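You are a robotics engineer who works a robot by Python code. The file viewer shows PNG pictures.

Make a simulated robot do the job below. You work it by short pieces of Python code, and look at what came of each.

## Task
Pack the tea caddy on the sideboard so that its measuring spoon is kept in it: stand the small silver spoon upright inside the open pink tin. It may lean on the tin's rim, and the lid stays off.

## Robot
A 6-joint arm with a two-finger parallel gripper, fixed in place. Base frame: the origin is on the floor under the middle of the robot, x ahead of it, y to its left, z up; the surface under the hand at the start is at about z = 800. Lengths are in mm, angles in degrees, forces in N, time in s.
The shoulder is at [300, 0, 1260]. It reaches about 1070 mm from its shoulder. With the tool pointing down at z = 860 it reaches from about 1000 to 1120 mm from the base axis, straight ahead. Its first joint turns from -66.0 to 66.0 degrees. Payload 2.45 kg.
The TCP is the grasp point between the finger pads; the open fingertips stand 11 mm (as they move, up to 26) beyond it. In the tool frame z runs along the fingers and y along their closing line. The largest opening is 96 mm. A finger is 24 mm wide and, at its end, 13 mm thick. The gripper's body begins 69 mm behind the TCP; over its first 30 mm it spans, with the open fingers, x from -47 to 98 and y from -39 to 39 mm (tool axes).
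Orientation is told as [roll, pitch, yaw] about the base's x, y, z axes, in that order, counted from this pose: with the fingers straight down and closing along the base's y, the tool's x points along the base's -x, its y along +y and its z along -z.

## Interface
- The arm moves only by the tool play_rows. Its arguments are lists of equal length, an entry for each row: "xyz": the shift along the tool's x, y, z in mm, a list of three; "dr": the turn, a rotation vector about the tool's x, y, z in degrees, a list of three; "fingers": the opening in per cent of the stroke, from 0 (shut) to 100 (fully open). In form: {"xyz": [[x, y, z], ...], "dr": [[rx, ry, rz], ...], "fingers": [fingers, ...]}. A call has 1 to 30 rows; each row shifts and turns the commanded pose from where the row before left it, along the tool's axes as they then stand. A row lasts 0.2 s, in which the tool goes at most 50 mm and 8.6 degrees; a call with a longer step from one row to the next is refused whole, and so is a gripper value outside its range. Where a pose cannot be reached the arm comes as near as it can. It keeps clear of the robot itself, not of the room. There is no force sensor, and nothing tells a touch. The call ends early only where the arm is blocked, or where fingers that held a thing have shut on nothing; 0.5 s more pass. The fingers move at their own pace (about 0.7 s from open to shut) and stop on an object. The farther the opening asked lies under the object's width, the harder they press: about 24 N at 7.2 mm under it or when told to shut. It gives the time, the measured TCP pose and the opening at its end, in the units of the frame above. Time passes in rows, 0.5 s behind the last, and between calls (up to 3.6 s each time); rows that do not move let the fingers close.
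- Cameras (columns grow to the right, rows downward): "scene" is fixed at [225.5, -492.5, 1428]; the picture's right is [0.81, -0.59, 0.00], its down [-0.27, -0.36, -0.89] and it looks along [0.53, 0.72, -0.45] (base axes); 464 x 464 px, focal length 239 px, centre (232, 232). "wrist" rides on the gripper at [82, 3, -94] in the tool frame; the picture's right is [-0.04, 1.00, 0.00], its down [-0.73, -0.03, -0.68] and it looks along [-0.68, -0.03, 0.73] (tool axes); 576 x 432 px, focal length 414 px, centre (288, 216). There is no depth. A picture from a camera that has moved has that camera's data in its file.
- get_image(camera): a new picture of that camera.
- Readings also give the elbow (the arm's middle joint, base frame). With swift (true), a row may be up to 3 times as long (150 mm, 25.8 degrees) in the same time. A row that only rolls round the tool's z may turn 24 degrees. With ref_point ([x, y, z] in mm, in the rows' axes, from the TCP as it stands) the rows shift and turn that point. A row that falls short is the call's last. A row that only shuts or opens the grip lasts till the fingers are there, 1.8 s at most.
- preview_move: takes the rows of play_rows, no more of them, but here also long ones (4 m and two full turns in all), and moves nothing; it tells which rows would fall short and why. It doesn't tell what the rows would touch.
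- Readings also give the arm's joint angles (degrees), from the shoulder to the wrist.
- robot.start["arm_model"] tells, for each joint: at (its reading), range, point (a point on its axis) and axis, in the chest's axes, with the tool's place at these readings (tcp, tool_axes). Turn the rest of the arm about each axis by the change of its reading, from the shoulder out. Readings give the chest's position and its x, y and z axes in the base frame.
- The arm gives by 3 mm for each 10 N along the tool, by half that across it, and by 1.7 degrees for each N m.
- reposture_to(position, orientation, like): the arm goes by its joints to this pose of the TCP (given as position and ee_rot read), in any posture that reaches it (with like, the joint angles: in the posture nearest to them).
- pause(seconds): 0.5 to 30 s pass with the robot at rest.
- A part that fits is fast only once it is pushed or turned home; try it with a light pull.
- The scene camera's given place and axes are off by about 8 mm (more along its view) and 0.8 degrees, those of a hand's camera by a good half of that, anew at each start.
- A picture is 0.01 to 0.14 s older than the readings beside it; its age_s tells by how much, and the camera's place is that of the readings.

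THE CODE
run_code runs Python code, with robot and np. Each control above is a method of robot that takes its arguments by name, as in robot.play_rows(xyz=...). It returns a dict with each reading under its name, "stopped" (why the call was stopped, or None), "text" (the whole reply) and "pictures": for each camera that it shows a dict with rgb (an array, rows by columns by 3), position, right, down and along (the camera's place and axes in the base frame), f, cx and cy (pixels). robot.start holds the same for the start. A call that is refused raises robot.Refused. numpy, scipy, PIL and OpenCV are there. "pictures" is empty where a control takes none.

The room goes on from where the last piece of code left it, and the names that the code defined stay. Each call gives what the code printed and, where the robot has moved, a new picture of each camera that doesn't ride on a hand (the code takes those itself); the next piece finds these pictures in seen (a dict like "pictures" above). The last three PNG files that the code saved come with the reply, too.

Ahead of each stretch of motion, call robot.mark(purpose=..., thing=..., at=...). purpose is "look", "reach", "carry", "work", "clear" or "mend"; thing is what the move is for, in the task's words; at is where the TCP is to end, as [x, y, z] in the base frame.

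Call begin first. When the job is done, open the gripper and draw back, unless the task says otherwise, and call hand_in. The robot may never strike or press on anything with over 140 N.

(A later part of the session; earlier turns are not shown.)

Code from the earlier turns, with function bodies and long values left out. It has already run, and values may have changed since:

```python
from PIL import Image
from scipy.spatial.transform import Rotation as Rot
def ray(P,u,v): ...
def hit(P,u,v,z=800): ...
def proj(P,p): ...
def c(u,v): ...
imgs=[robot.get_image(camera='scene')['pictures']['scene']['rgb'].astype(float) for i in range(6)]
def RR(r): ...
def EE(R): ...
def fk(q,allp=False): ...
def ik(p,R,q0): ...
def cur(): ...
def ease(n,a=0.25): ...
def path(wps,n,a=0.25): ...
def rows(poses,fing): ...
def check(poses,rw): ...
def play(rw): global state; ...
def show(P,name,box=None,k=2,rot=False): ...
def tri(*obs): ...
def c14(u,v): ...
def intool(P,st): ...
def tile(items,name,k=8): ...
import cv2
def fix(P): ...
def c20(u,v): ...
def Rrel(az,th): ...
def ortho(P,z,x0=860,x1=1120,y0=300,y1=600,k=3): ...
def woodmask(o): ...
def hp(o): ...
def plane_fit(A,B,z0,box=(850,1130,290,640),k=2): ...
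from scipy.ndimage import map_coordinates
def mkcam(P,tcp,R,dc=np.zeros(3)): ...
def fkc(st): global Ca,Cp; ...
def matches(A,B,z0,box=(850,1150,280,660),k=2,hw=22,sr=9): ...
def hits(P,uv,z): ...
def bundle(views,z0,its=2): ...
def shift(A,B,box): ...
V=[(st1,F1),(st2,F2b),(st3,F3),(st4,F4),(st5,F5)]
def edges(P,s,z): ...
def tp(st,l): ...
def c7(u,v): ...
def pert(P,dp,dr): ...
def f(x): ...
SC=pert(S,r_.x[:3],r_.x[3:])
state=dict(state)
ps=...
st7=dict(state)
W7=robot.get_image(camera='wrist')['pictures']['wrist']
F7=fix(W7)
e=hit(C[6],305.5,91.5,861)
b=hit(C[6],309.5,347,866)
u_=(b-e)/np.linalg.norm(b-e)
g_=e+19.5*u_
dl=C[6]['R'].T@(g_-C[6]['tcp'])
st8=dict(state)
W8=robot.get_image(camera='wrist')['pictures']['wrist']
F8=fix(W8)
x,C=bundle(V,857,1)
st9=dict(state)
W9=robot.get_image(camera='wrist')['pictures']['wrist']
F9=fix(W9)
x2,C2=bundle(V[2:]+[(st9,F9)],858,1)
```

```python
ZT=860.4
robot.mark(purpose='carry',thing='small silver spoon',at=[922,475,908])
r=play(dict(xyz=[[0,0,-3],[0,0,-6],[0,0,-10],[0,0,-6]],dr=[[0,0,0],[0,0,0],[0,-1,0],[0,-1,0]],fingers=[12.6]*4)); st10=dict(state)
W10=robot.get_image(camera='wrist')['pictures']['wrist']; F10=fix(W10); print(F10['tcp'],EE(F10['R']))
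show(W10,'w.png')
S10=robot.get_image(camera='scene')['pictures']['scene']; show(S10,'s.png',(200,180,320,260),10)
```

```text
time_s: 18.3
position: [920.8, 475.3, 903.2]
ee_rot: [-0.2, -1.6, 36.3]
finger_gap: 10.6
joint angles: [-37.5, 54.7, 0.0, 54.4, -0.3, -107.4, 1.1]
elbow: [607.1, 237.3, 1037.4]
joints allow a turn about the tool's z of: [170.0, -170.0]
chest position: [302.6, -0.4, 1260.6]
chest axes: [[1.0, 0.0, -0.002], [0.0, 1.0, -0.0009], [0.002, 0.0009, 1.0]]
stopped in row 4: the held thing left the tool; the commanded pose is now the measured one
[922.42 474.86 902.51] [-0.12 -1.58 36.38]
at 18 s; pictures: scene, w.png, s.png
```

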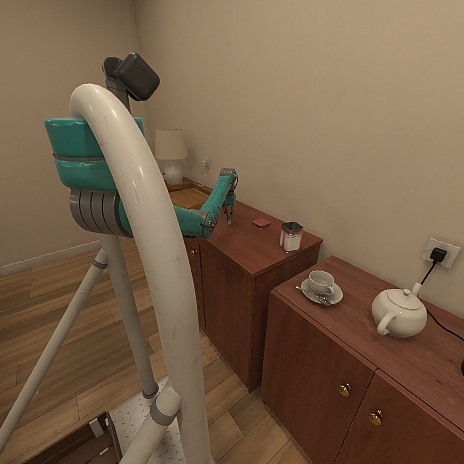

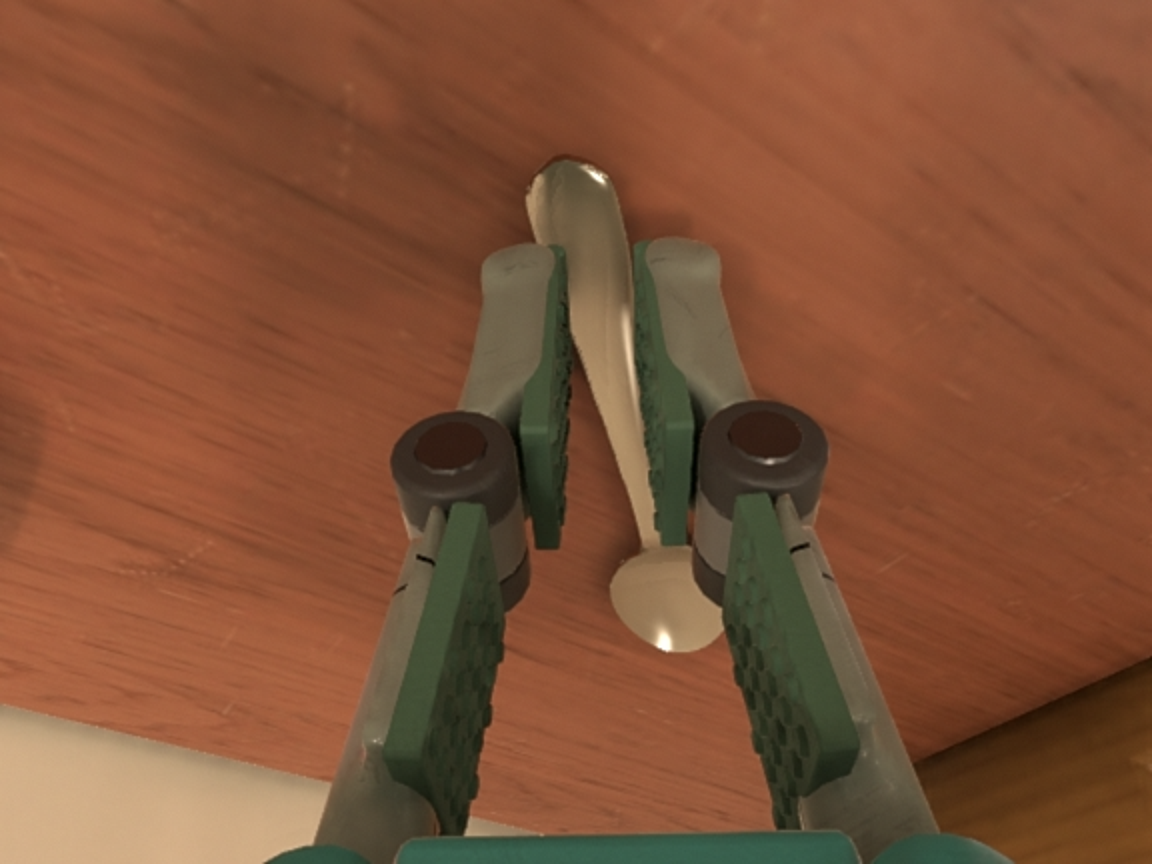

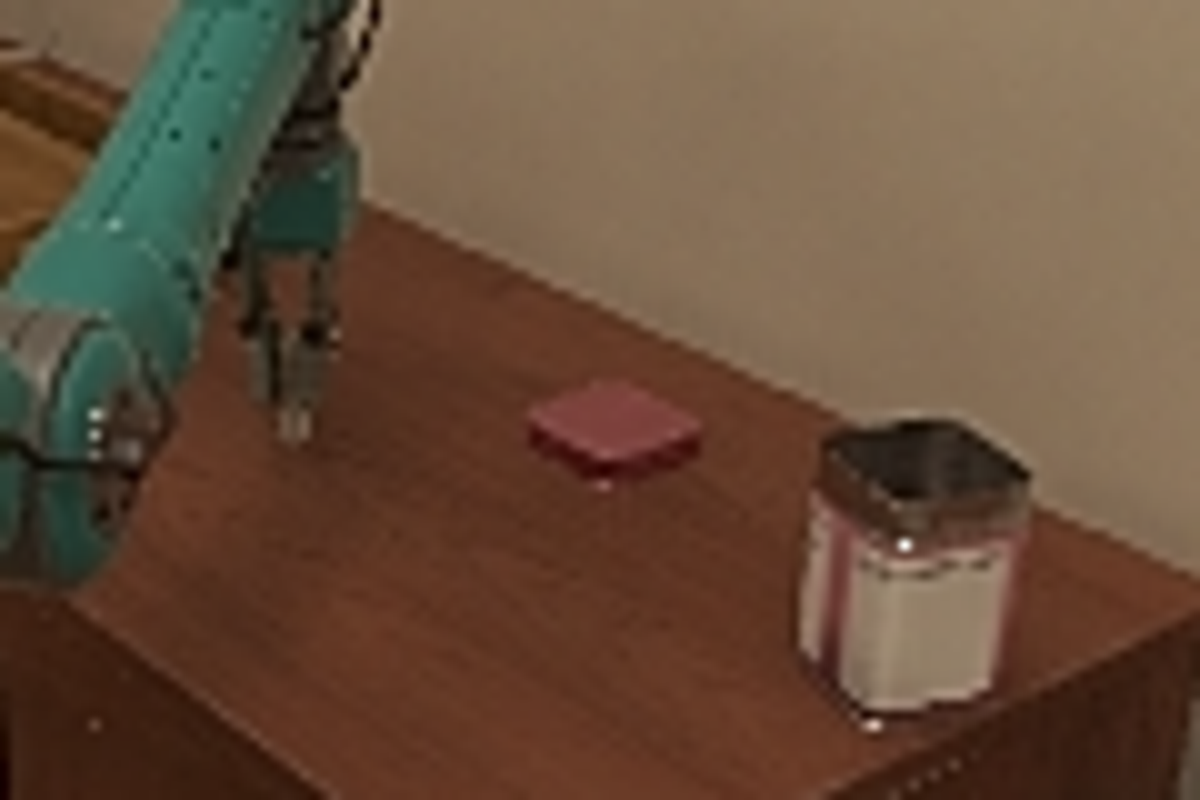

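```python
V+= [(st9,F9),(st10,F10)]; x,C=bundle(V,858,1); ZB=x[0]
# profile from scene picture at the first place, in the spoon's vertical plane
e1=hit(C[0],264,38.5,ZB+2); b1=hit(C[0],282,221,ZB+8); a1=(b1-e1)*[1,1,0]; a1/=np.linalg.norm(a1); l1=np.array([-a1[1],a1[0],0])
As=np.mean(imgs,0); fs=As[...,1]-0.55*As[...,0]
lum=As@[.3,.59,.11]
for s in range(5,150,8):
    zs=np.arange(-30,40,.25); pts=e1+s*a1+np.outer(zs,[0,0,1.]); uv=np.array([proj(SC,p) for p in pts])-.5
    v=map_coordinates(lum,[uv[:,1],uv[:,0]],order=3); v=np.clip(v-np.percentile(v,30)-3,0,None)
    print(s,round((v*zs).sum()/v.sum(),1),round(v.max(),1),end=' | ')
print()
W10b=robot.get_image(camera='wrist')['pictures']['wrist']; C10=dict(C[-1]); C10['rgb']=W10b['rgb']
Image.fromarray(ortho(C10,ZB+2.5,885,1055,445,595,5)).save('o.png')
def strip(P,e,b,z,k=6):
    a=(b-e)*[1,1,0]; a/=np.linalg.norm(a); l=np.array([-a[1],a[0],0]); Sg,Tg=np.meshgrid(np.arange(-10,175,1/k),np.arange(25,-25,-1/k))
    pts=e+Sg[...,None]*a+Tg[...,None]*l; pts[...,2]=z; q=pts-P['position']; d=q@P['along']
    print('cam in spoon frame',(P['position']-e)@a,(P['position']-e)@l,P['position'][2]-z)
    return cv2.remap(P['rgb'],(P['cx']+P['f']*(q@P['right'])/d-.5).astype(np.float32),(P['cy']+P['f']*(q@P['down'])/d-.5).astype(np.float32),cv2.INTER_CUBIC)
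e3=hit(C[2],306.5,99.5,ZB+2); b3=hit(C[2],319,309.5,ZB+8)
e10=hit(C10,282,80,ZB+2); b10=hit(C10,339,326,ZB+8); print(e10,b10)
Image.fromarray(np.vstack([strip(C[0],e1,b1,ZB+2),strip(C[1],e3,b3,ZB+2),strip(C[2],e3,b3,ZB+2),strip(C10,e10,b10,ZB+2)])).save('o2.png')
```

```text
{(0, 1): 128, (0, 2): 99, (0, 3): 59, (0, 4): 94, (0, 5): 70, (0, 6): 69, (0, 7): 55, (0, 8): 74, (0, 9): 106, (1, 2): 45, (1, 3): 28, (1, 4): 71, (1, 5): 32, (1, 6): 28, (1, 7): 23, (1, 8): 40, (1, 9): 52, (2, 3): 139, (2, 4): 110, (2, 5): 143, (2, 6): 120, (2, 7): 89, (2, 8): 84, (2, 9): 130, (3, 4): 132, (3, 5): 167, (3, 6): 146, (3, 7): 120, (3, 8): 114, (3, 9): 130, (4, 5): 151, (4, 6): 136, (4, 7): 122, (4, 8): 160, (4, 9): 200, (5, 6): 152, (5, 7): 123, (5, 8): 112, (5, 9): 150, (6, 7): 138, (6, 8): 133, (6, 9): 148, (7, 8): 137, (7, 9): 129, (8, 9): 138} z 858.3484415010665 0.7547532377093825 dc [-0.01 -0.34 -0.22] [0.04 0.04 0.25] rms 0.46108551809358744
[[ 0.5   0.08 -1.08  0.08  0.04  0.01]
 [ 0.88 -0.51 -0.52 -0.04 -0.03 -0.03]
 [-0.71  0.39 -0.15 -0.    0.01 -0.01]
 [-0.18 -0.33 -0.07  0.07  0.03 -0.02]
 [-0.53 -0.21  0.58  0.01  0.04  0.01]
 [-0.    0.43  0.33  0.05 -0.01  0.03]
 [-0.3   0.39 -0.37 -0.06 -0.05 -0.  ]
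 [ 0.1  -0.53 -0.63 -0.01  0.01 -0.01]
 [-0.06  0.01 -1.33 -0.04  0.01  0.01]
 [ 0.31  0.29  0.42 -0.02 -0.07  0.05]]
5 1.9 37.2 | 13 2.5 32.0 | 21 0.6 26.3 | 29 1.6 32.2 | 37 1.8 27.6 | 45 5.9 32.7 | 53 8.5 36.9 | 61 9.2 35.9 | 69 10.8 35.4 | 77 13.3 31.9 | 85 12.9 36.6 | 93 16.7 35.6 | 101 18.1 35.7 | 109 15.2 30.9 | 117 12.7 28.4 | 125 8.2 30.8 | 133 6.2 31.6 | 141 4.3 36.5 | 149 2.2 29.7 | 
[911.65 460.28 860.35] [1015.85  569.11  866.35]
cam in spoon frame -116.72975557043132 14.365774925501148 167.5292924018337
cam in spoon frame -108.2521849084703 -37.71108599292816 142.77016217481332
cam in spoon frame -88.72922504722749 -0.22882252814258325 140.29962154491386
cam in spoon frame -63.353848604980236 15.932060403086066 130.14719310995156
at 18 s; pictures: o.png, o2.png
```

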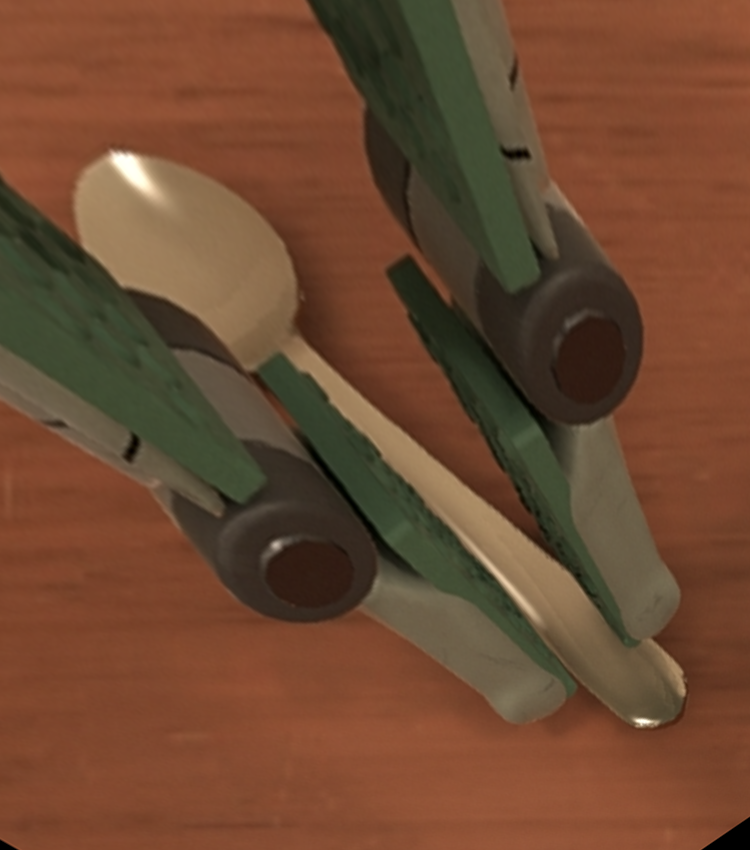

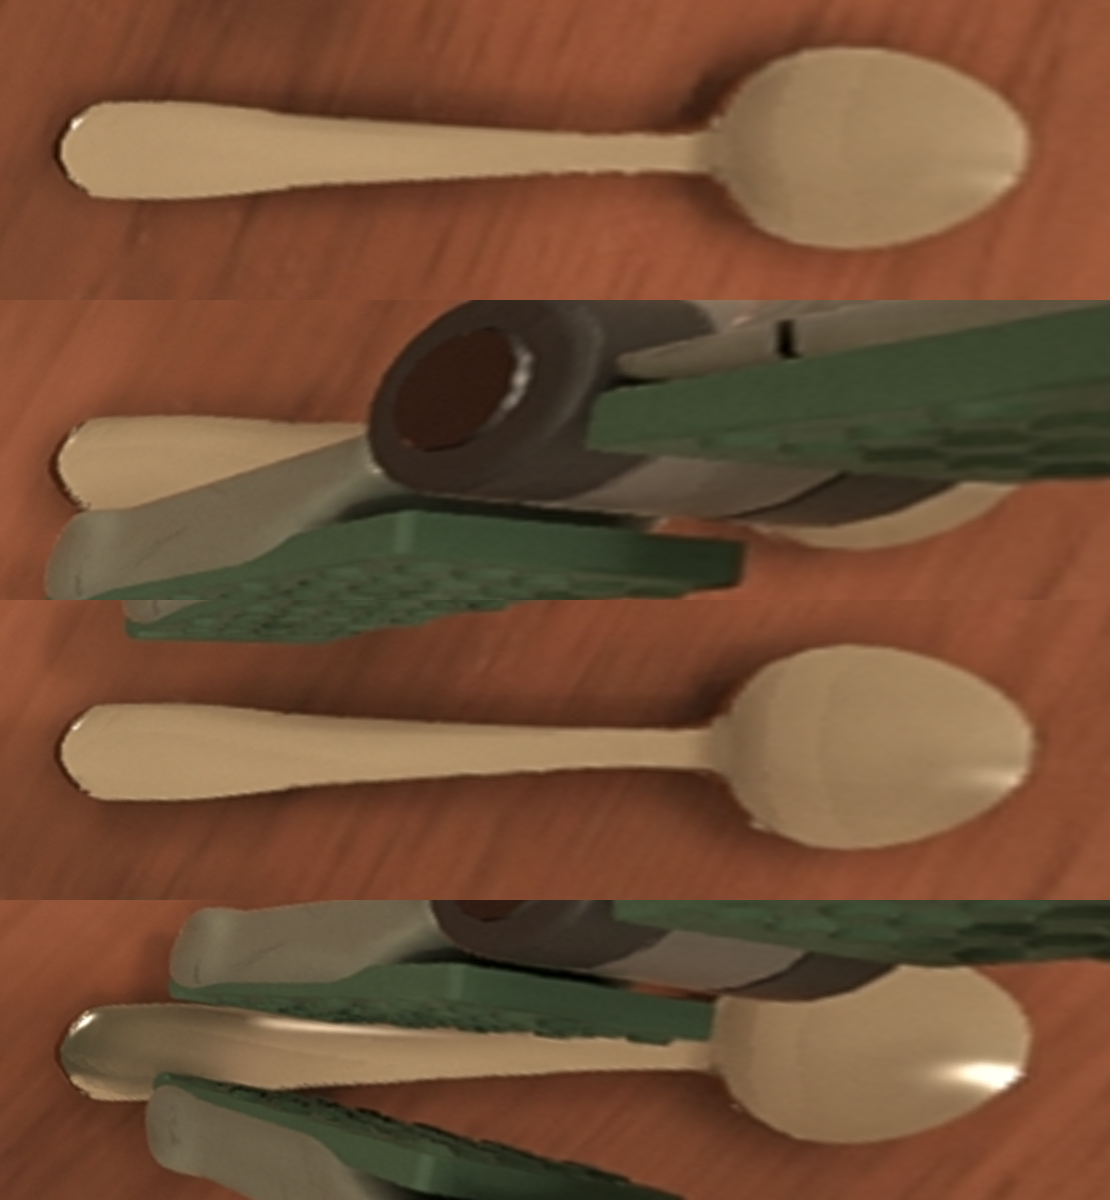

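```python
a10=(b10-e10)*[1,1,0]; a10/=np.linalg.norm(a10); azs=np.degrees(np.arctan2(a10[1],a10[0])); print(azs,C10['tcp'])
G=e10+53.2*a10; G[2]=888
state=dict(state); state['position']=C10['tcp'].tolist(); state['ee_rot']=EE(C10['R']).tolist()
mid=(C10['tcp']+G)/2; mid[2]=911
ps=path([(mid,RR((0,-16,41.5))),(G+[0,0,14],RR((0,-30,azs)))],7,a=0.35)
rw=rows(ps,[20,28,32,32,32,32,32]); check(ps,rw)
robot.mark(purpose='mend',thing='small silver spoon',at=(G+[0,0,14]).tolist())
r=play(rw); st11=dict(state)
W11=robot.get_image(camera='wrist')['pictures']['wrist']; F11=fix(W11); print(G,F11['tcp'],EE(F11['R']))
show(W11,'w.png')
```

```text
46.244990970525606 [921.92 475.37 903.27]
[923.46 476.72 905.07] [-0.13 -3.32 36.99] [ -37.51   54.54    0.     54.63   -0.17 -105.85    0.47] 0.0 2.7 1.8
[927.49 480.27 908.57] [-0.02 -7.72 38.57] [ -37.45   52.61    0.     58.76    0.13 -103.65   -1.07] 0.0 6.4 4.7
[932.46 484.65 910.71] [ -0.01 -13.09  40.48] [ -37.32   50.32    0.     63.06    0.71 -100.31   -2.94] 0.0 7.0 5.7
[937.49 489.07 910.7 ] [  0.03 -18.47  42.34] [-37.09  48.06   0.    66.64   1.69 -96.31  -4.79] 0.0 6.7 5.7
[942.59 493.56 908.03] [  0.1  -23.87  44.14] [-36.74  45.77   0.    69.52   3.08 -91.61  -6.68] 0.0 7.3 5.7
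[946.81 497.27 903.97] [  0.06 -28.3   45.64] [-36.41  43.89   0.    71.34   4.42 -87.27  -8.35] 0.0 6.9 4.7
[948.44 498.71 902.  ] [ -0.   -30.    46.24] [-36.28  43.18   0.    71.91   4.97 -85.48  -9.04] 0.0 2.9 1.8
every row is in reach
time_s: 20.1
position: [948.3, 497.4, 902.3]
ee_rot: [0.2, -30.2, 45.8]
finger_gap: 30.9
joint angles: [-36.2, 42.8, 0.0, 72.9, 5.1, -86.0, -8.8]
elbow: [571.0, 197.7, 964.0]
joints allow a turn about the tool's z of: [180.0, -160.0]
chest position: [302.6, -0.4, 1260.6]
chest axes: [[1.0, 0.0001, -0.0019], [-0.0001, 1.0, -0.0008], [0.0019, 0.0008, 1.0]]
[948.44 498.71 888.  ] [948.62 496.95 902.05] [  0.33 -29.95  45.94]
at 20 s; pictures: scene, w.png
```

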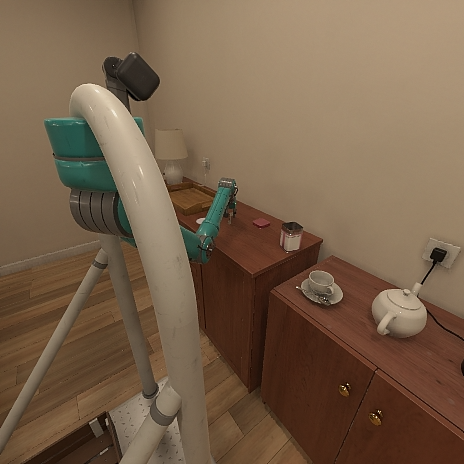

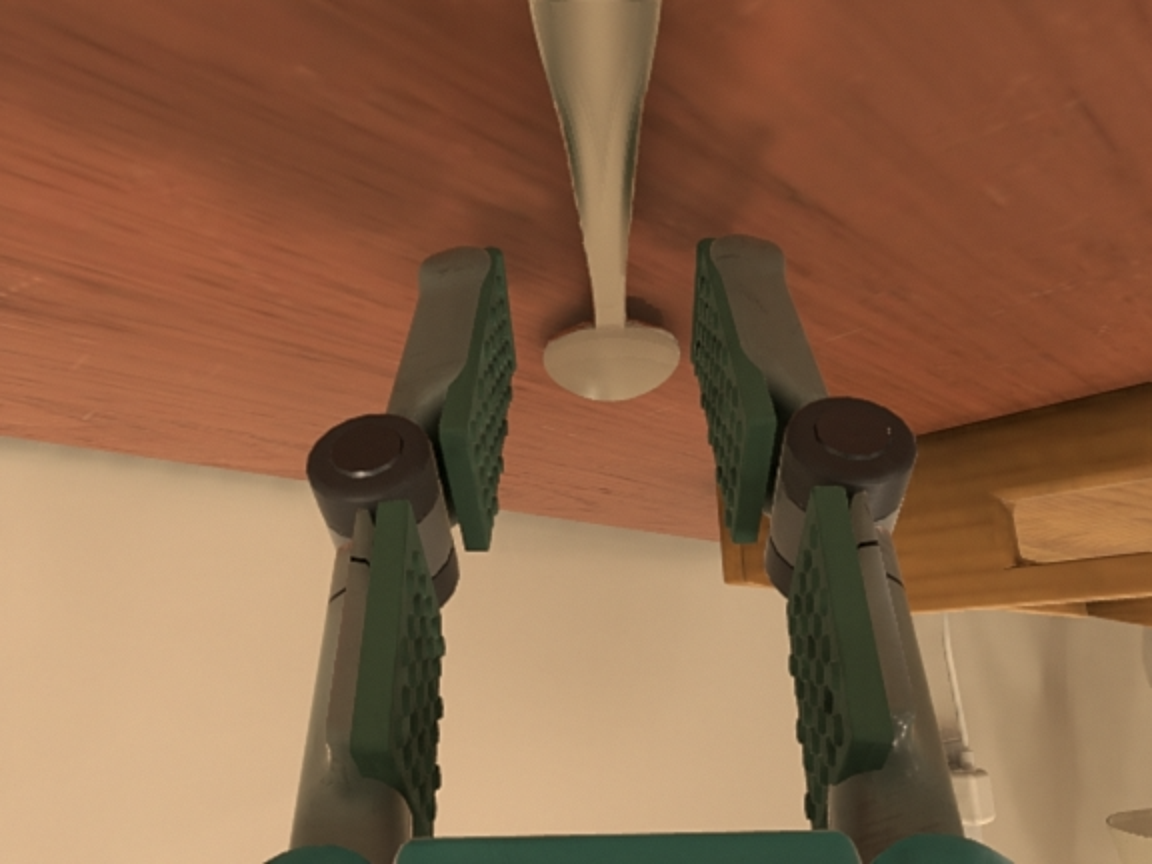

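```python
dc=x[1:4]
def cam(st,F): return mkcam(F,(np.array(st['position'])+F['tcp'])/2,Rot.from_matrix([RR(st['ee_rot']),F['R']]).mean().as_matrix(),dc)
C11=cam(st11,F11)
print('tip',tri((C10,339,326),(C11,303,200.5)),'junction',tri((C10,320.5,275),(C11,297.5,163)))
def widths(P,e,b,z):
    im=strip(P,e,b,z,k=8).astype(float); f=im[...,1]/(im[...,0]+1); f=np.clip((f-0.62)/0.14,0,1)[200-80:200+80]
    return cv2.GaussianBlur((f.sum(0)/8)[None],(0,0),8)[0]
w3=widths(C[2],e3,b3,ZB+2); w11=widths(C11,e10,b10,ZB+2)
sg=np.arange(-10,175,1/8); c3=np.array([-88.7,140.3]); c11=np.array([(C11['position']-e10)@a10,C11['position'][2]-ZB-2])
for s in range(30,110,6):
    i=np.searchsorted(sg,s); hs=np.arange(-5,20,.1); k3=1-hs/c3[1]; st_=c3[0]+(s-c3[0])*k3; k11=1-hs/c11[1]; s11=c11[0]+(st_-c11[0])/k11
    er=np.interp(s11,sg,w11)*k11-w3[i]*k3; j=np.argmin(abs(er)); print(round(st_[j],1),'h',round(hs[j]+2,1),'w',round(w3[i]*k3[j],1),end=' | ')
Image.fromarray(np.vstack([strip(C[2],e3,b3,ZB+2),strip(C11,e10,b10,ZB+2)])).save('o2.png')
```

```text
tip (array([1014.22,  567.27,  867.89]), [0.3, 0.3]) junction (array([981.26, 529.2 , 868.49]), [0.0, 0.0])
cam in spoon frame -88.72922504722749 -0.22882252814258325 140.29962154491386
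cam in spoon frame -61.858059560058955 -2.265515397294891 79.28765981030017
28.9 h 3.3 w 14.5 | 34.5 h 3.7 w 13.0 | 39.1 h 5.1 w 11.6 | 43.8 h 6.3 w 10.6 | 48.7 h 7.2 w 9.9 | 51.6 h 9.9 w 9.0 | 56.3 h 10.8 w 8.3 | 65.9 h 7.3 w 8.0 | 68.0 h 10.4 w 7.1 | 71.3 h 12.3 w 6.4 | 77.8 h 11.6 w 6.2 | 71.3 h 20.8 w 5.6 | 84.9 h 14.6 w 5.9 | 97.8 h 9.3 w 7.1 | cam in spoon frame -88.72922504722749 -0.22882252814258325 140.29962154491386
cam in spoon frame -61.858059560058955 -2.265515397294891 79.28765981030017
at 20 s; pictures: o2.png
```

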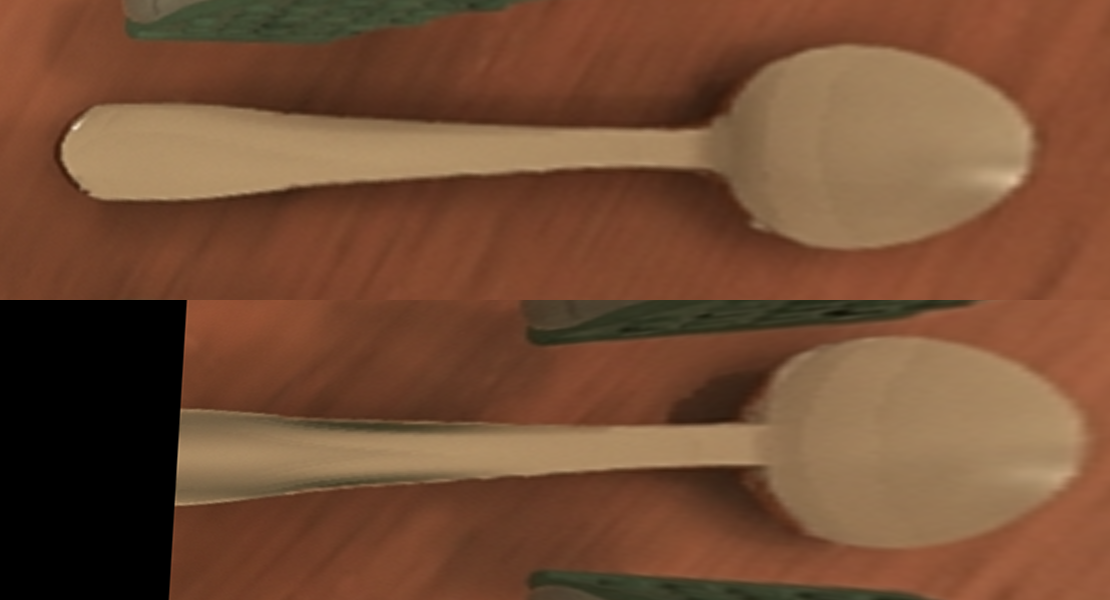

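```python
state=dict(state); state['position']=C11['tcp'].tolist(); state['ee_rot']=EE(C11['R']).tolist()
ps=path([(G+[0,0,0.3],RR((0,-30,azs)))],3,a=0.45); ps+= [ps[-1]]*3
robot.mark(purpose='mend',thing='small silver spoon',at=G.tolist())
rw=rows(ps,[32,32,32,18,4,4]); rw['xyz'][3:]=[[0,0,0]]*3; rw['dr'][3:]=[[0,0,0]]*3
r=play(rw); st12=dict(state)
W12=robot.get_image(camera='wrist')['pictures']['wrist']; F12=fix(W12); print(F12['tcp'],EE(F12['R']))
show(W12,'w.png')
```

```text
time_s: 22.6
position: [947.9, 500.1, 888.6]
ee_rot: [-0.3, -30.0, 46.7]
finger_gap: 9.1
joint angles: [-36.4, 42.3, 0.0, 71.9, 4.8, -84.4, -9.4]
elbow: [565.1, 196.3, 958.0]
joints allow a turn about the tool's z of: [180.0, -160.0]
chest position: [302.5, -0.5, 1260.7]
chest axes: [[1.0, 0.0, -0.0019], [0.0, 1.0, -0.0008], [0.0019, 0.0008, 1.0]]
[948.44 499.98 889.01] [ -0.32 -29.96  46.73]
at 23 s; pictures: scene, w.png
```

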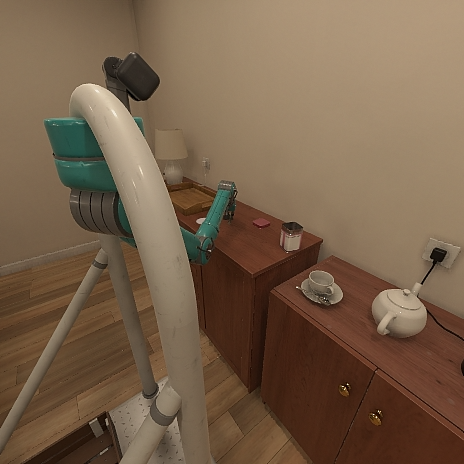

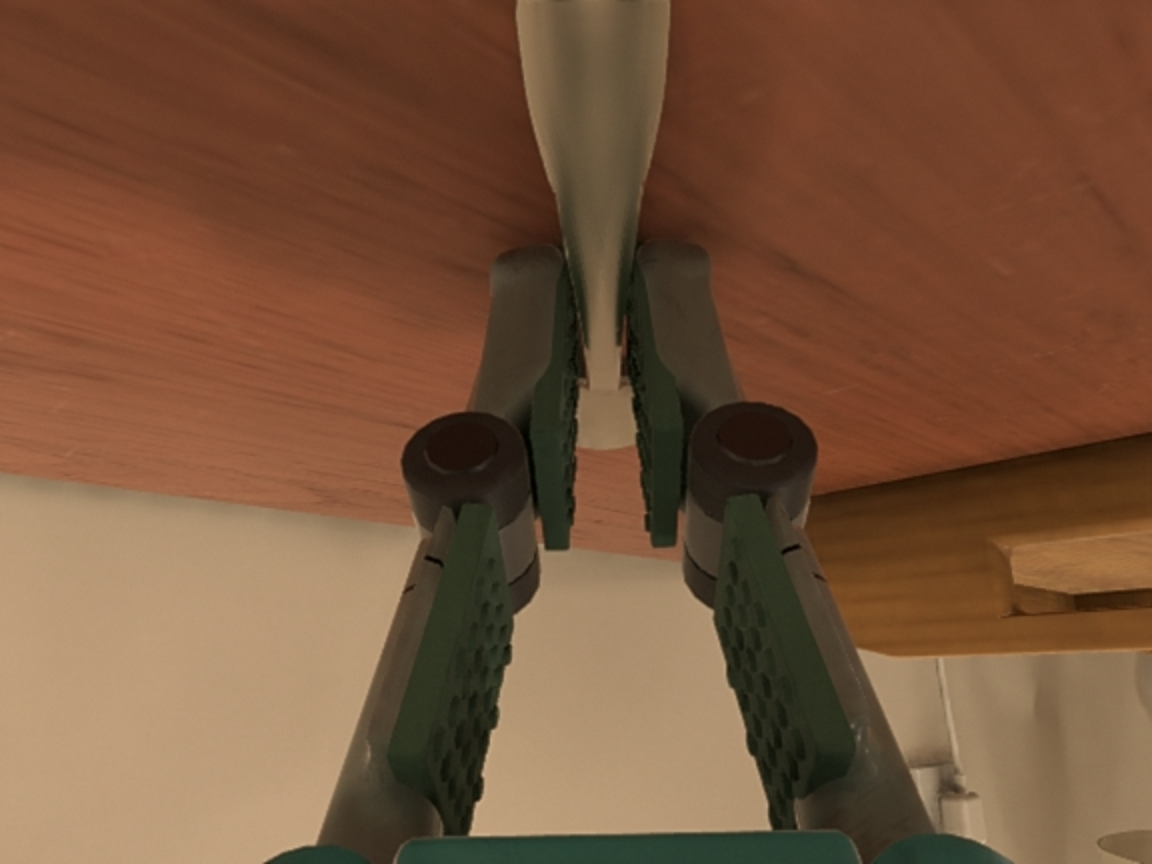

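```python
C12=cam(st12,F12)
p,R=cur(); ps=path([(p+[0,0,28],R)],4,a=0.45)
robot.mark(purpose='carry',thing='small silver spoon',at=(p+[0,0,28]).tolist())
r=play(rows(ps,4)); st13=dict(state)
W13=robot.get_image(camera='wrist')['pictures']['wrist']; F13=fix(W13); print(F13['tcp'],EE(F13['R']))
show(W13,'w.png')
```

```text
time_s: 23.8
position: [948.3, 500.5, 914.3]
ee_rot: [-0.4, -30.0, 46.7]
finger_gap: 9.1
joint angles: [-36.4, 43.7, 0.0, 73.4, 4.7, -87.4, -9.1]
elbow: [573.1, 200.2, 967.4]
joints allow a turn about the tool's z of: [180.0, -160.0]
chest position: [302.5, -0.4, 1260.6]
chest axes: [[1.0, 0.0, -0.0019], [0.0, 1.0, -0.0008], [0.0019, 0.0008, 1.0]]
[947.6  500.51 913.67] [ -0.35 -29.85  46.81]
at 24 s; pictures: scene, w.png
```

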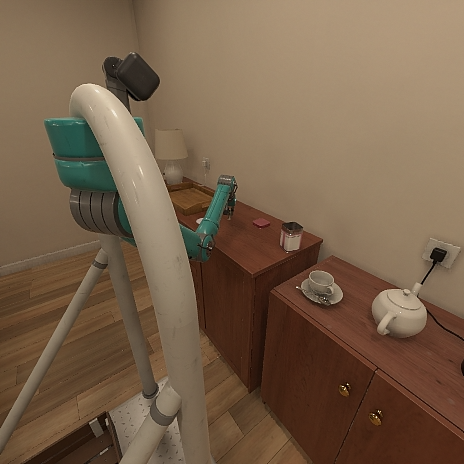

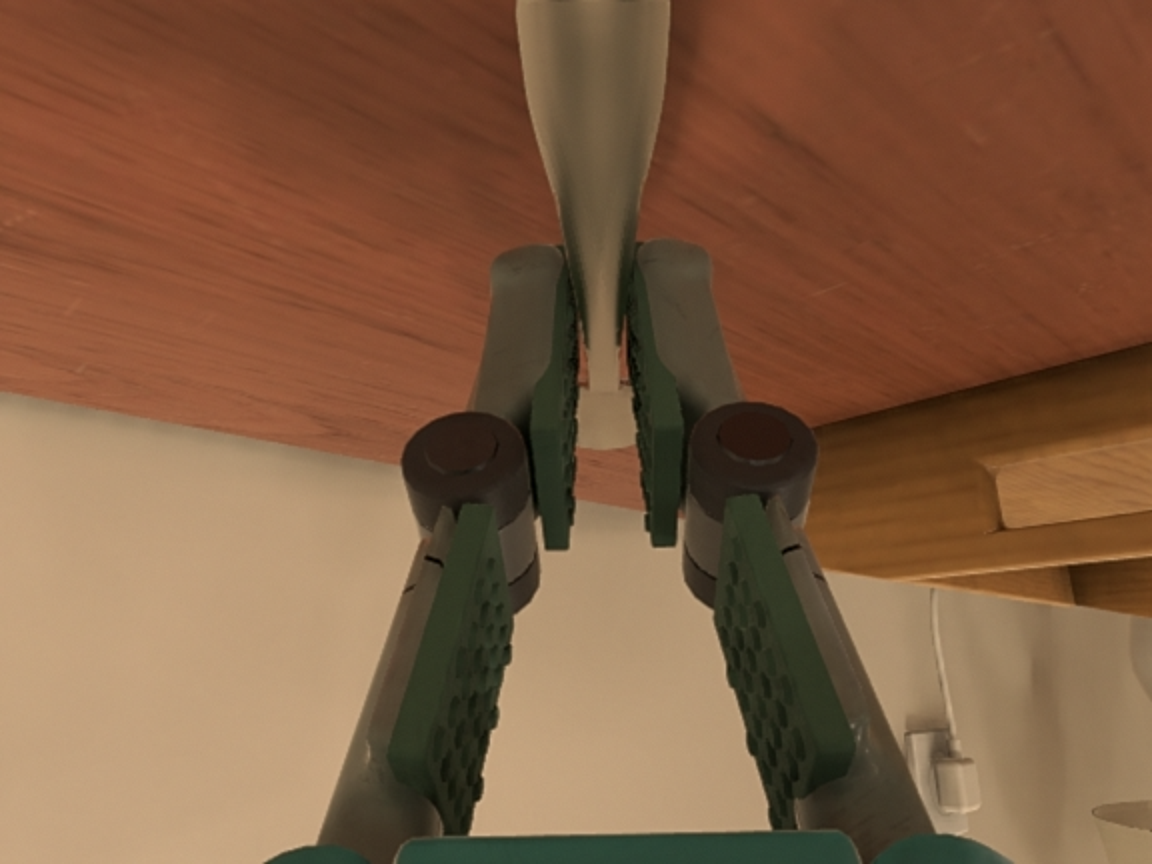

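```python
np.set_printoptions(precision=1,suppress=True)
def totool(p): return C12['R'].T@(np.array(p,float)-C12['tcp'])
def sp(s,h): p=e10+s*a10; p[2]=ZT+h; t=totool(p); t[1]=0; return t
SP=dict(end=sp(0,1),s30=sp(30,1.5),s56=sp(56,8),neck=sp(85,12),junc=sp(98,9),bottom=sp(120,0),tip=sp(148.3,8.3)); print(SP)
C13=cam(st13,F13); print(proj(C13,C13['tcp']+C13['R']@SP['tip']),proj(C13,C13['tcp']+C13['R']@SP['junc']))
TIN=np.array([993,96,971.5]); Rh=Rrel(-14,34)
Ph=TIN+[14,62,45]-Rh@SP['tip']; print(Ph)
from scipy.spatial.transform import Slerp
p0,Rs=cur(); n=28; s=ease(n,0.18); sl=Slerp([0,1],Rot.from_matrix([Rs,Rh]))
bz=lambda t:(1-t)**3*p0+3*t*(1-t)**2*(p0+[0,-20,110])+3*t*t*(1-t)*(Ph+[-5,130,3])+t**3*Ph
ps=[(bz(t),sl(min(t,1)).as_matrix()) for t in s]; rw=rows(ps,4); check(ps,rw)
print([np.round(P+Q@SP['tip']).tolist() for P,Q in ps[::3]])
```

```text
{'end': array([60.5,  0. , -3.2]), 's30': array([34.2,  0. , 11.3]), 's56': array([ 8.4,  0. , 18.7]), 'neck': array([-18.7,   0. ,  29.7]), 'junc': array([-28.4,   0. ,  38.8]), 'bottom': array([-43. ,   0. ,  57.6]), 'tip': array([-71.6,   0. ,  64.6])}
[301.9 225.3] [301.9 193.7]
[ 993.9  161.3 1112. ]
[948.3 500.1 916.4] [ -1.  -29.7  47.6] [-36.5  44.1   0.   72.4   4.5 -87.2  -9.9] 0.0 2.1 0.9
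[948.4 498.7 922.5] [ -2.8 -28.7  50.2] [-36.6  44.8   0.   72.3   3.7 -88.6 -12. ] 0.0 6.2 2.5
[948.6 495.8 931.8] [ -5.5 -27.   54.1] [-36.8  45.8   0.   72.2   2.5 -90.7 -15.4] 0.0 9.8 3.9
[949.2 491.1 943.5] [ -8.5 -24.6  58.8] [-36.9  46.9   0.   72.2   0.9 -93.2 -19.8] 0.0 12.6 5.0
[950.2 484.5 956.2] [-11.6 -21.7  63.8] [-37.   48.1   0.   72.4  -1.  -95.9 -24.8] 0.0 14.4 5.5
[951.5 476.4 968.9] [-14.5 -18.6  68.6] [-37.   49.1   0.   72.6  -3.  -98.5 -30.2] 0.0 15.1 5.6
[953.1 467.  981.1] [-16.9 -15.2  73.1] [ -37.    49.9    0.    73.1   -5.1 -100.9  -35.8] 0.0 15.6 5.6
[954.9 456.3 993.1] [-19.1 -11.7  77.4] [ -36.9   50.6    0.    73.7   -7.4 -103.1  -41.5] 0.0 16.1 5.6
[ 956.9  444.5 1004.6] [-21.   -8.   81.5] [ -36.7   51.1    0.    74.6   -9.7 -105.1  -47.5] 0.0 16.6 5.6
[ 959.2  431.7 1015.8] [-22.6  -4.2  85.5] [ -36.5   51.4    0.    75.6  -12.1 -106.8  -53.7] 0.0 17.1 5.6
[ 961.5  418.  1026.5] [-23.9  -0.3  89.4] [ -36.2   51.6    0.    76.8  -14.6 -108.2  -60.1] 0.0 17.6 5.6
[ 964.   403.4 1036.7] [-24.9   3.7  93.1] [ -35.9   51.6    0.    78.3  -17.1 -109.4  -66.7] 0.0 18.0 5.6
[ 966.6  388.1 1046.4] [-25.7   7.7  96.9] [ -35.4   51.4    0.    79.9  -19.6 -110.3  -73.4] 0.0 18.3 5.6
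[ 969.2  372.1 1055.5] [-26.3  11.8 100.6] [ -34.9   51.1    0.    81.7  -22.  -110.8  -80.3] 0.0 18.6 5.6
[ 971.9  355.6 1064.1] [-26.5  15.9 104.3] [ -34.4   50.6    0.    83.6  -24.3 -111.   -87.2] 0.0 18.8 5.6
[ 974.6  338.6 1072.1] [-26.5  20.  108.1] [ -33.7   49.9    0.    85.6  -26.4 -110.9  -94.2] 0.0 19.0 5.6
[ 977.2  321.2 1079.4] [-26.2  24.1 112.1] [ -33.    49.2    0.    87.8  -28.3 -110.5 -101.1] 0.0 19.0 5.6
[ 979.7  303.6 1086.1] [-25.6  28.2 116.2] [ -32.2   48.3    0.    90.1  -29.9 -109.8 -108.1] 0.0 19.0 5.6
[ 982.2  285.8 1092.1] [-24.5  32.2 120.5] [ -31.2   47.3    0.    92.4  -31.2 -108.8 -114.9] 0.0 18.9 5.6
[ 984.5  267.9 1097.4] [-23.1  36.2 125.1] [ -30.2   46.1    0.    94.8  -32.2 -107.5 -121.7] 0.0 18.8 5.6
[ 986.7  250.  1101.9] [-21.2  40.  130.1] [ -29.1   44.9    0.    97.2  -32.7 -106.  -128.3] 0.0 18.6 5.6
[ 988.6  232.3 1105.6] [-18.7  43.7 135.5] [ -27.9   43.6    0.    99.6  -32.9 -104.3 -134.9] 0.0 18.3 5.6
[ 990.3  214.7 1108.5] [-15.6  47.1 141.6] [ -26.6   42.2    0.   101.9  -32.7 -102.3 -141.3] 0.0 17.9 5.6
[ 991.8  197.7 1110.6] [-11.7  50.3 148.2] [ -25.3   40.7    0.   104.2  -32.  -100.3 -147.5] 0.0 17.2 5.5
[ 992.8  182.7 1111.7] [ -7.5  52.9 154.9] [ -23.9   39.4    0.   106.2  -31.1  -98.3 -152.9] 0.0 15.1 5.0
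[ 993.5  171.1 1112. ] [ -3.7  54.7 160.7] [ -22.8   38.2    0.   107.7  -30.1  -96.7 -157.2] 0.0 11.6 3.9
[ 993.8  163.7 1112. ] [ -1.   55.7 164.6] [ -22.1   37.5    0.   108.6  -29.4  -95.6 -160. ] 0.0 7.3 2.5
[ 993.9  161.3 1112. ] [  0.  56. 166.] [ -21.8   37.2    0.   109.   -29.2  -95.2 -160.9] 0.0 2.5 0.9
every row is in reach
[[1013.0, 569.0, 896.0], [1005.0, 565.0, 915.0], [996.0, 543.0, 940.0], [990.0, 505.0, 962.0], [987.0, 454.0, 979.0], [987.0, 393.0, 993.0], [990.0, 325.0, 1004.0], [996.0, 254.0, 1012.0], [1003.0, 187.0, 1016.0], [1007.0, 158.0, 1016.0]]
at 24 s; pictures: scene
```

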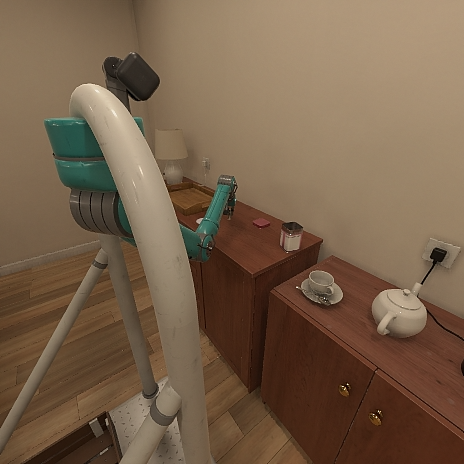

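```python
for az_,th,p in ((-14,34,(980,100,1100)),(-14,48,(1005,93,962)),(-10,34,(980,100,1100))):
    print(ik(np.array(p,float),Rrel(az_,th),[-22,37,0,109,-29,-95,-161]))
robot.mark(purpose='carry',thing='small silver spoon',at=Ph.tolist())
r=play(rw); st14=dict(state)
W14=robot.get_image(camera='wrist')['pictures']['wrist']; F14=fix(W14); C14=cam(st14,F14); print(C14['tcp'],EE(C14['R']),C14['position'])
show(W14,'w.png')
S14=robot.get_image(camera='scene')['pictures']['scene']; show(S14,'s.png',(230,140,350,260),8)
```

```text
(array([ -16.2,   33.3,    0. ,  114.7,  -24.7,  -95.5, -164.5]), np.float64(3.4696261682603223e-13))
(array([ -13. ,   29.5,    0. ,  102.4,  -17.7,  -93.1, -160.2]), np.float64(1.0653954305048254e-11))
(array([ -14.9,   32.8,    0. ,  115.8,  -20.5,  -94.9, -167.3]), np.float64(8.453229981485936e-13))
time_s: 30.3
position: [993.4, 159.4, 1112.8]
ee_rot: [-0.3, 55.8, 165.9]
finger_gap: 9.1
joint angles: [-21.7, 37.3, 0.0, 109.7, -28.9, -95.7, -161.2]
elbow: [580.7, 109.4, 929.4]
joints allow a turn about the tool's z of: [330.0, -10.0]
chest position: [302.5, -0.9, 1260.6]
chest axes: [[1.0, 0.0, -0.0019], [0.0, 1.0, -0.0005], [0.0019, 0.0005, 1.0]]
[ 993.2  159.1 1112.7] [ -0.2  55.9 166. ] [ 964.9  167.5 1229. ]
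at 30 s; pictures: scene, w.png, s.png
```

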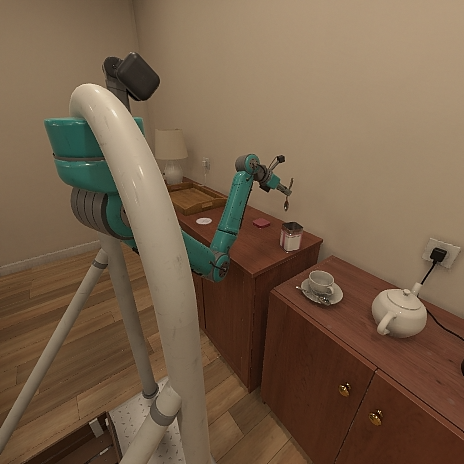

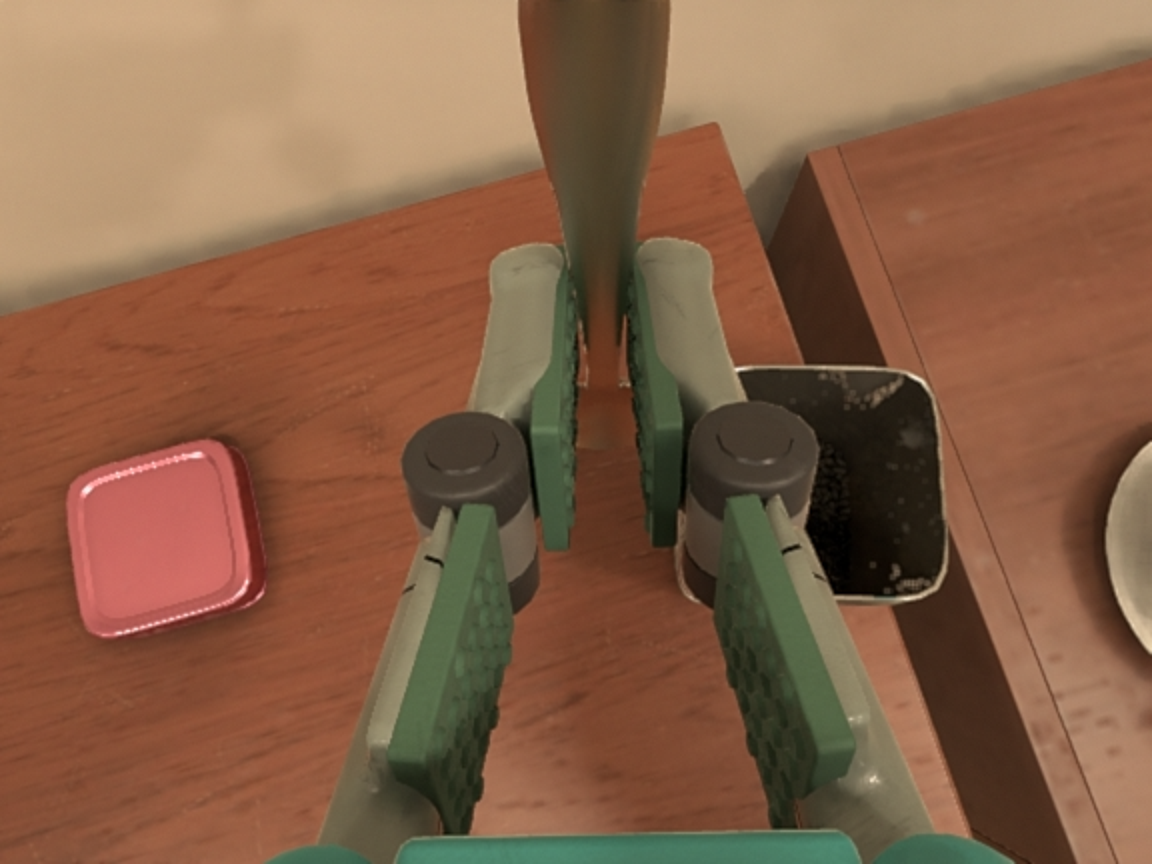

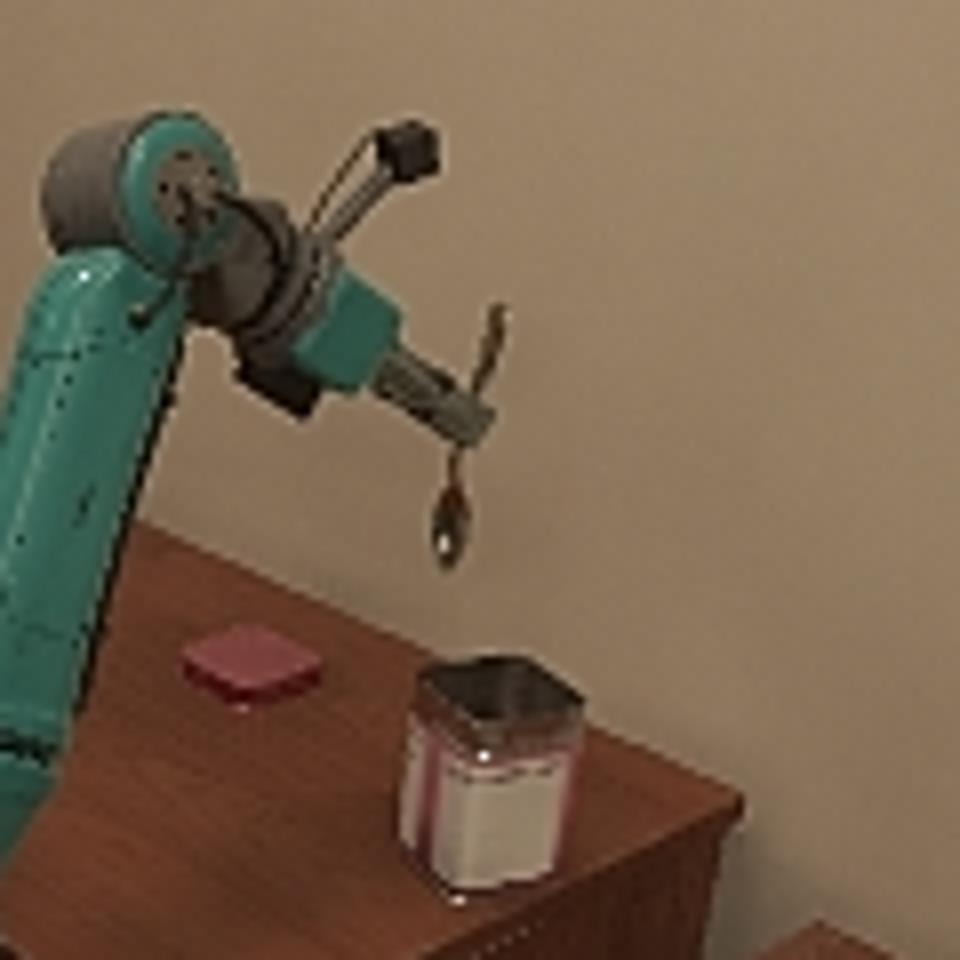

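```python
A=np.mean([robot.get_image(camera='wrist')['pictures']['wrist']['rgb'].astype(float) for i in range(6)],0)
C14g=dict(C14); C14g['rgb']=(255*np.clip(A/160,0,1)**0.6).astype(np.uint8)
show(C14g,'a.png',(325,170,490,315),7)
Image.fromarray(ortho(C14g,971.5,940,1050,40,150,9)).save('o.png')
def c8(u,v): return 230+u/8,140+v/8
print('tip pred',proj(SC,C14['tcp']+C14['R']@SP['tip']),c8(446,570),'end',proj(SC,C14['tcp']+C14['R']@SP['end']),c8(499,303))
print('cab corner',hit(C14,358.5,61,ZT),hit(SC,*c8(743,795),ZT),tri((C14,358.5,61),(SC,*c8(743,795))))
print('lid corner',hit(C14,129,301,ZT+1))
print('far right corner',tri((C14,463,191),(SC,*c20(665,305))),'near right',tri((C14,467,296),(SC,*c20(400,362))),'near left',tri((C14,343,297),(SC,*c20(243,245))))
```

```text
tip pred [285.2 211.3] (285.75, 211.25) end [292.3 178.3] (292.375, 177.875)
cab corner [1181.9   49.1  860.4] [1181.5   52.5  860.4] (array([1179.7,   50.5,  862.5]), [1.1, 1.1])
lid corner [1011.4  312.9  861.4]
far right corner (array([1008.1,   51.6,  978.5]), [0.3, 0.3]) near right (array([947.1,  70.7, 975.9]), [0.4, 0.4]) near left (array([968. , 138.5, 970.8]), [3.9, 3.9])
at 30 s; pictures: a.png, o.png
```

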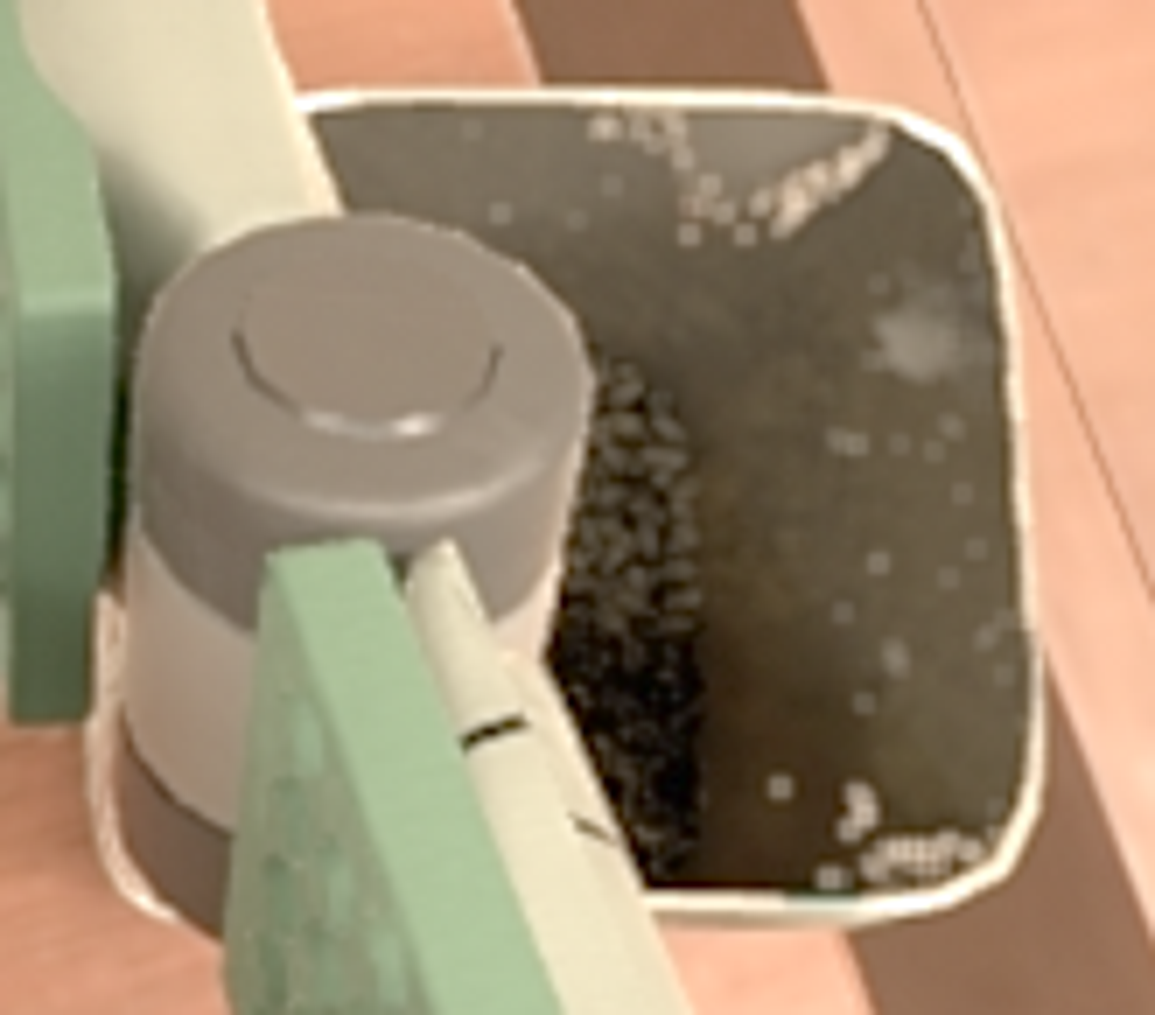

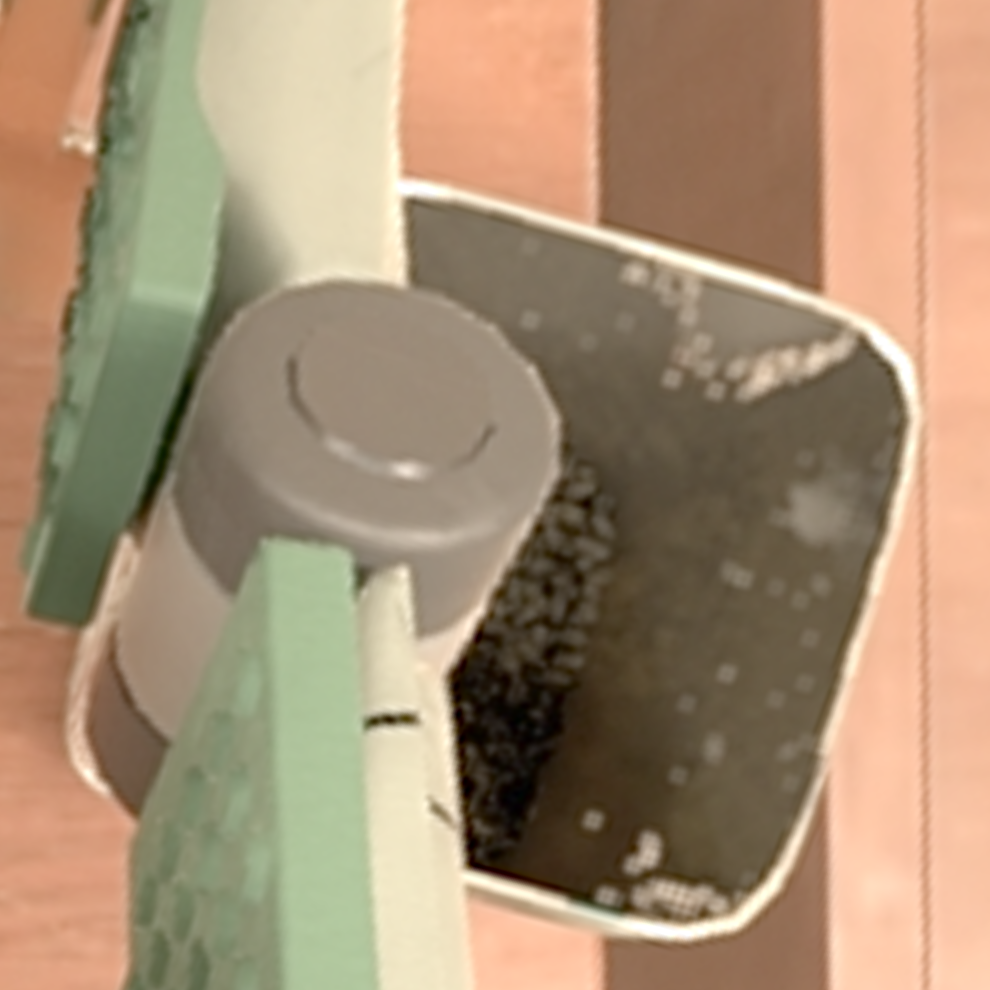

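```python
def o2w(u,v,z): return hit(C14,*proj(C14,[1050-v/9,150-u/9,971.5]),z)
azt=-15.2; ha=np.array([np.cos(np.radians(azt)),np.sin(np.radians(azt)),0]); hl=np.array([-ha[1],ha[0],0])
for ZR in (973,976,979):
    far=np.mean([o2w(u,v,ZR)@ha for u,v in [(480,190),(600,222),(800,283)]]); near=np.mean([o2w(u,v,ZR)@ha for u,v in [(470,886),(620,926)]]); rt=np.mean([o2w(u,v,ZR)@hl for u,v in [(915,450),(878,600),(830,770)]])
    w_=far-near; cen=ha*(far+near)/2+hl*(rt+w_/2)+[0,0,ZR]
    zs=[]
    for u,v in [(612,520),(590,650),(548,770)]:
        o,d=ray(C14,*proj(C14,[1050-v/9,150-u/9,971.5])); t=(rt+0.7-o@hl)/(d@hl); zs.append((o+t*d)[2])
    o,d=ray(C14,*proj(C14,[1050-455/9,150-570/9,971.5])); t=(far-1.5-o@ha)/(d@ha); zs.append((o+t*d)[2])
    print(ZR,w_,cen,np.array(zs))
print('base corner by scene',hit(SC,*c20(345,825),ZT))
Image.fromarray(ortho(C14,ZT+17,995,1105,290,400,8)).save('o.png')
```

```text
973 74.24885203133181 [988.1  90.5 973. ] [871.2 877.8 873.2 859.8]
976 73.37879927292192 [987.8  91.4 976. ] [875.4 882.  877.4 864.2]
979 72.5087465145117 [987.5  92.3 979. ] [879.6 886.1 881.6 868.6]
base corner by scene [949.2  71.4 860.4]
at 30 s; pictures: o.png
```

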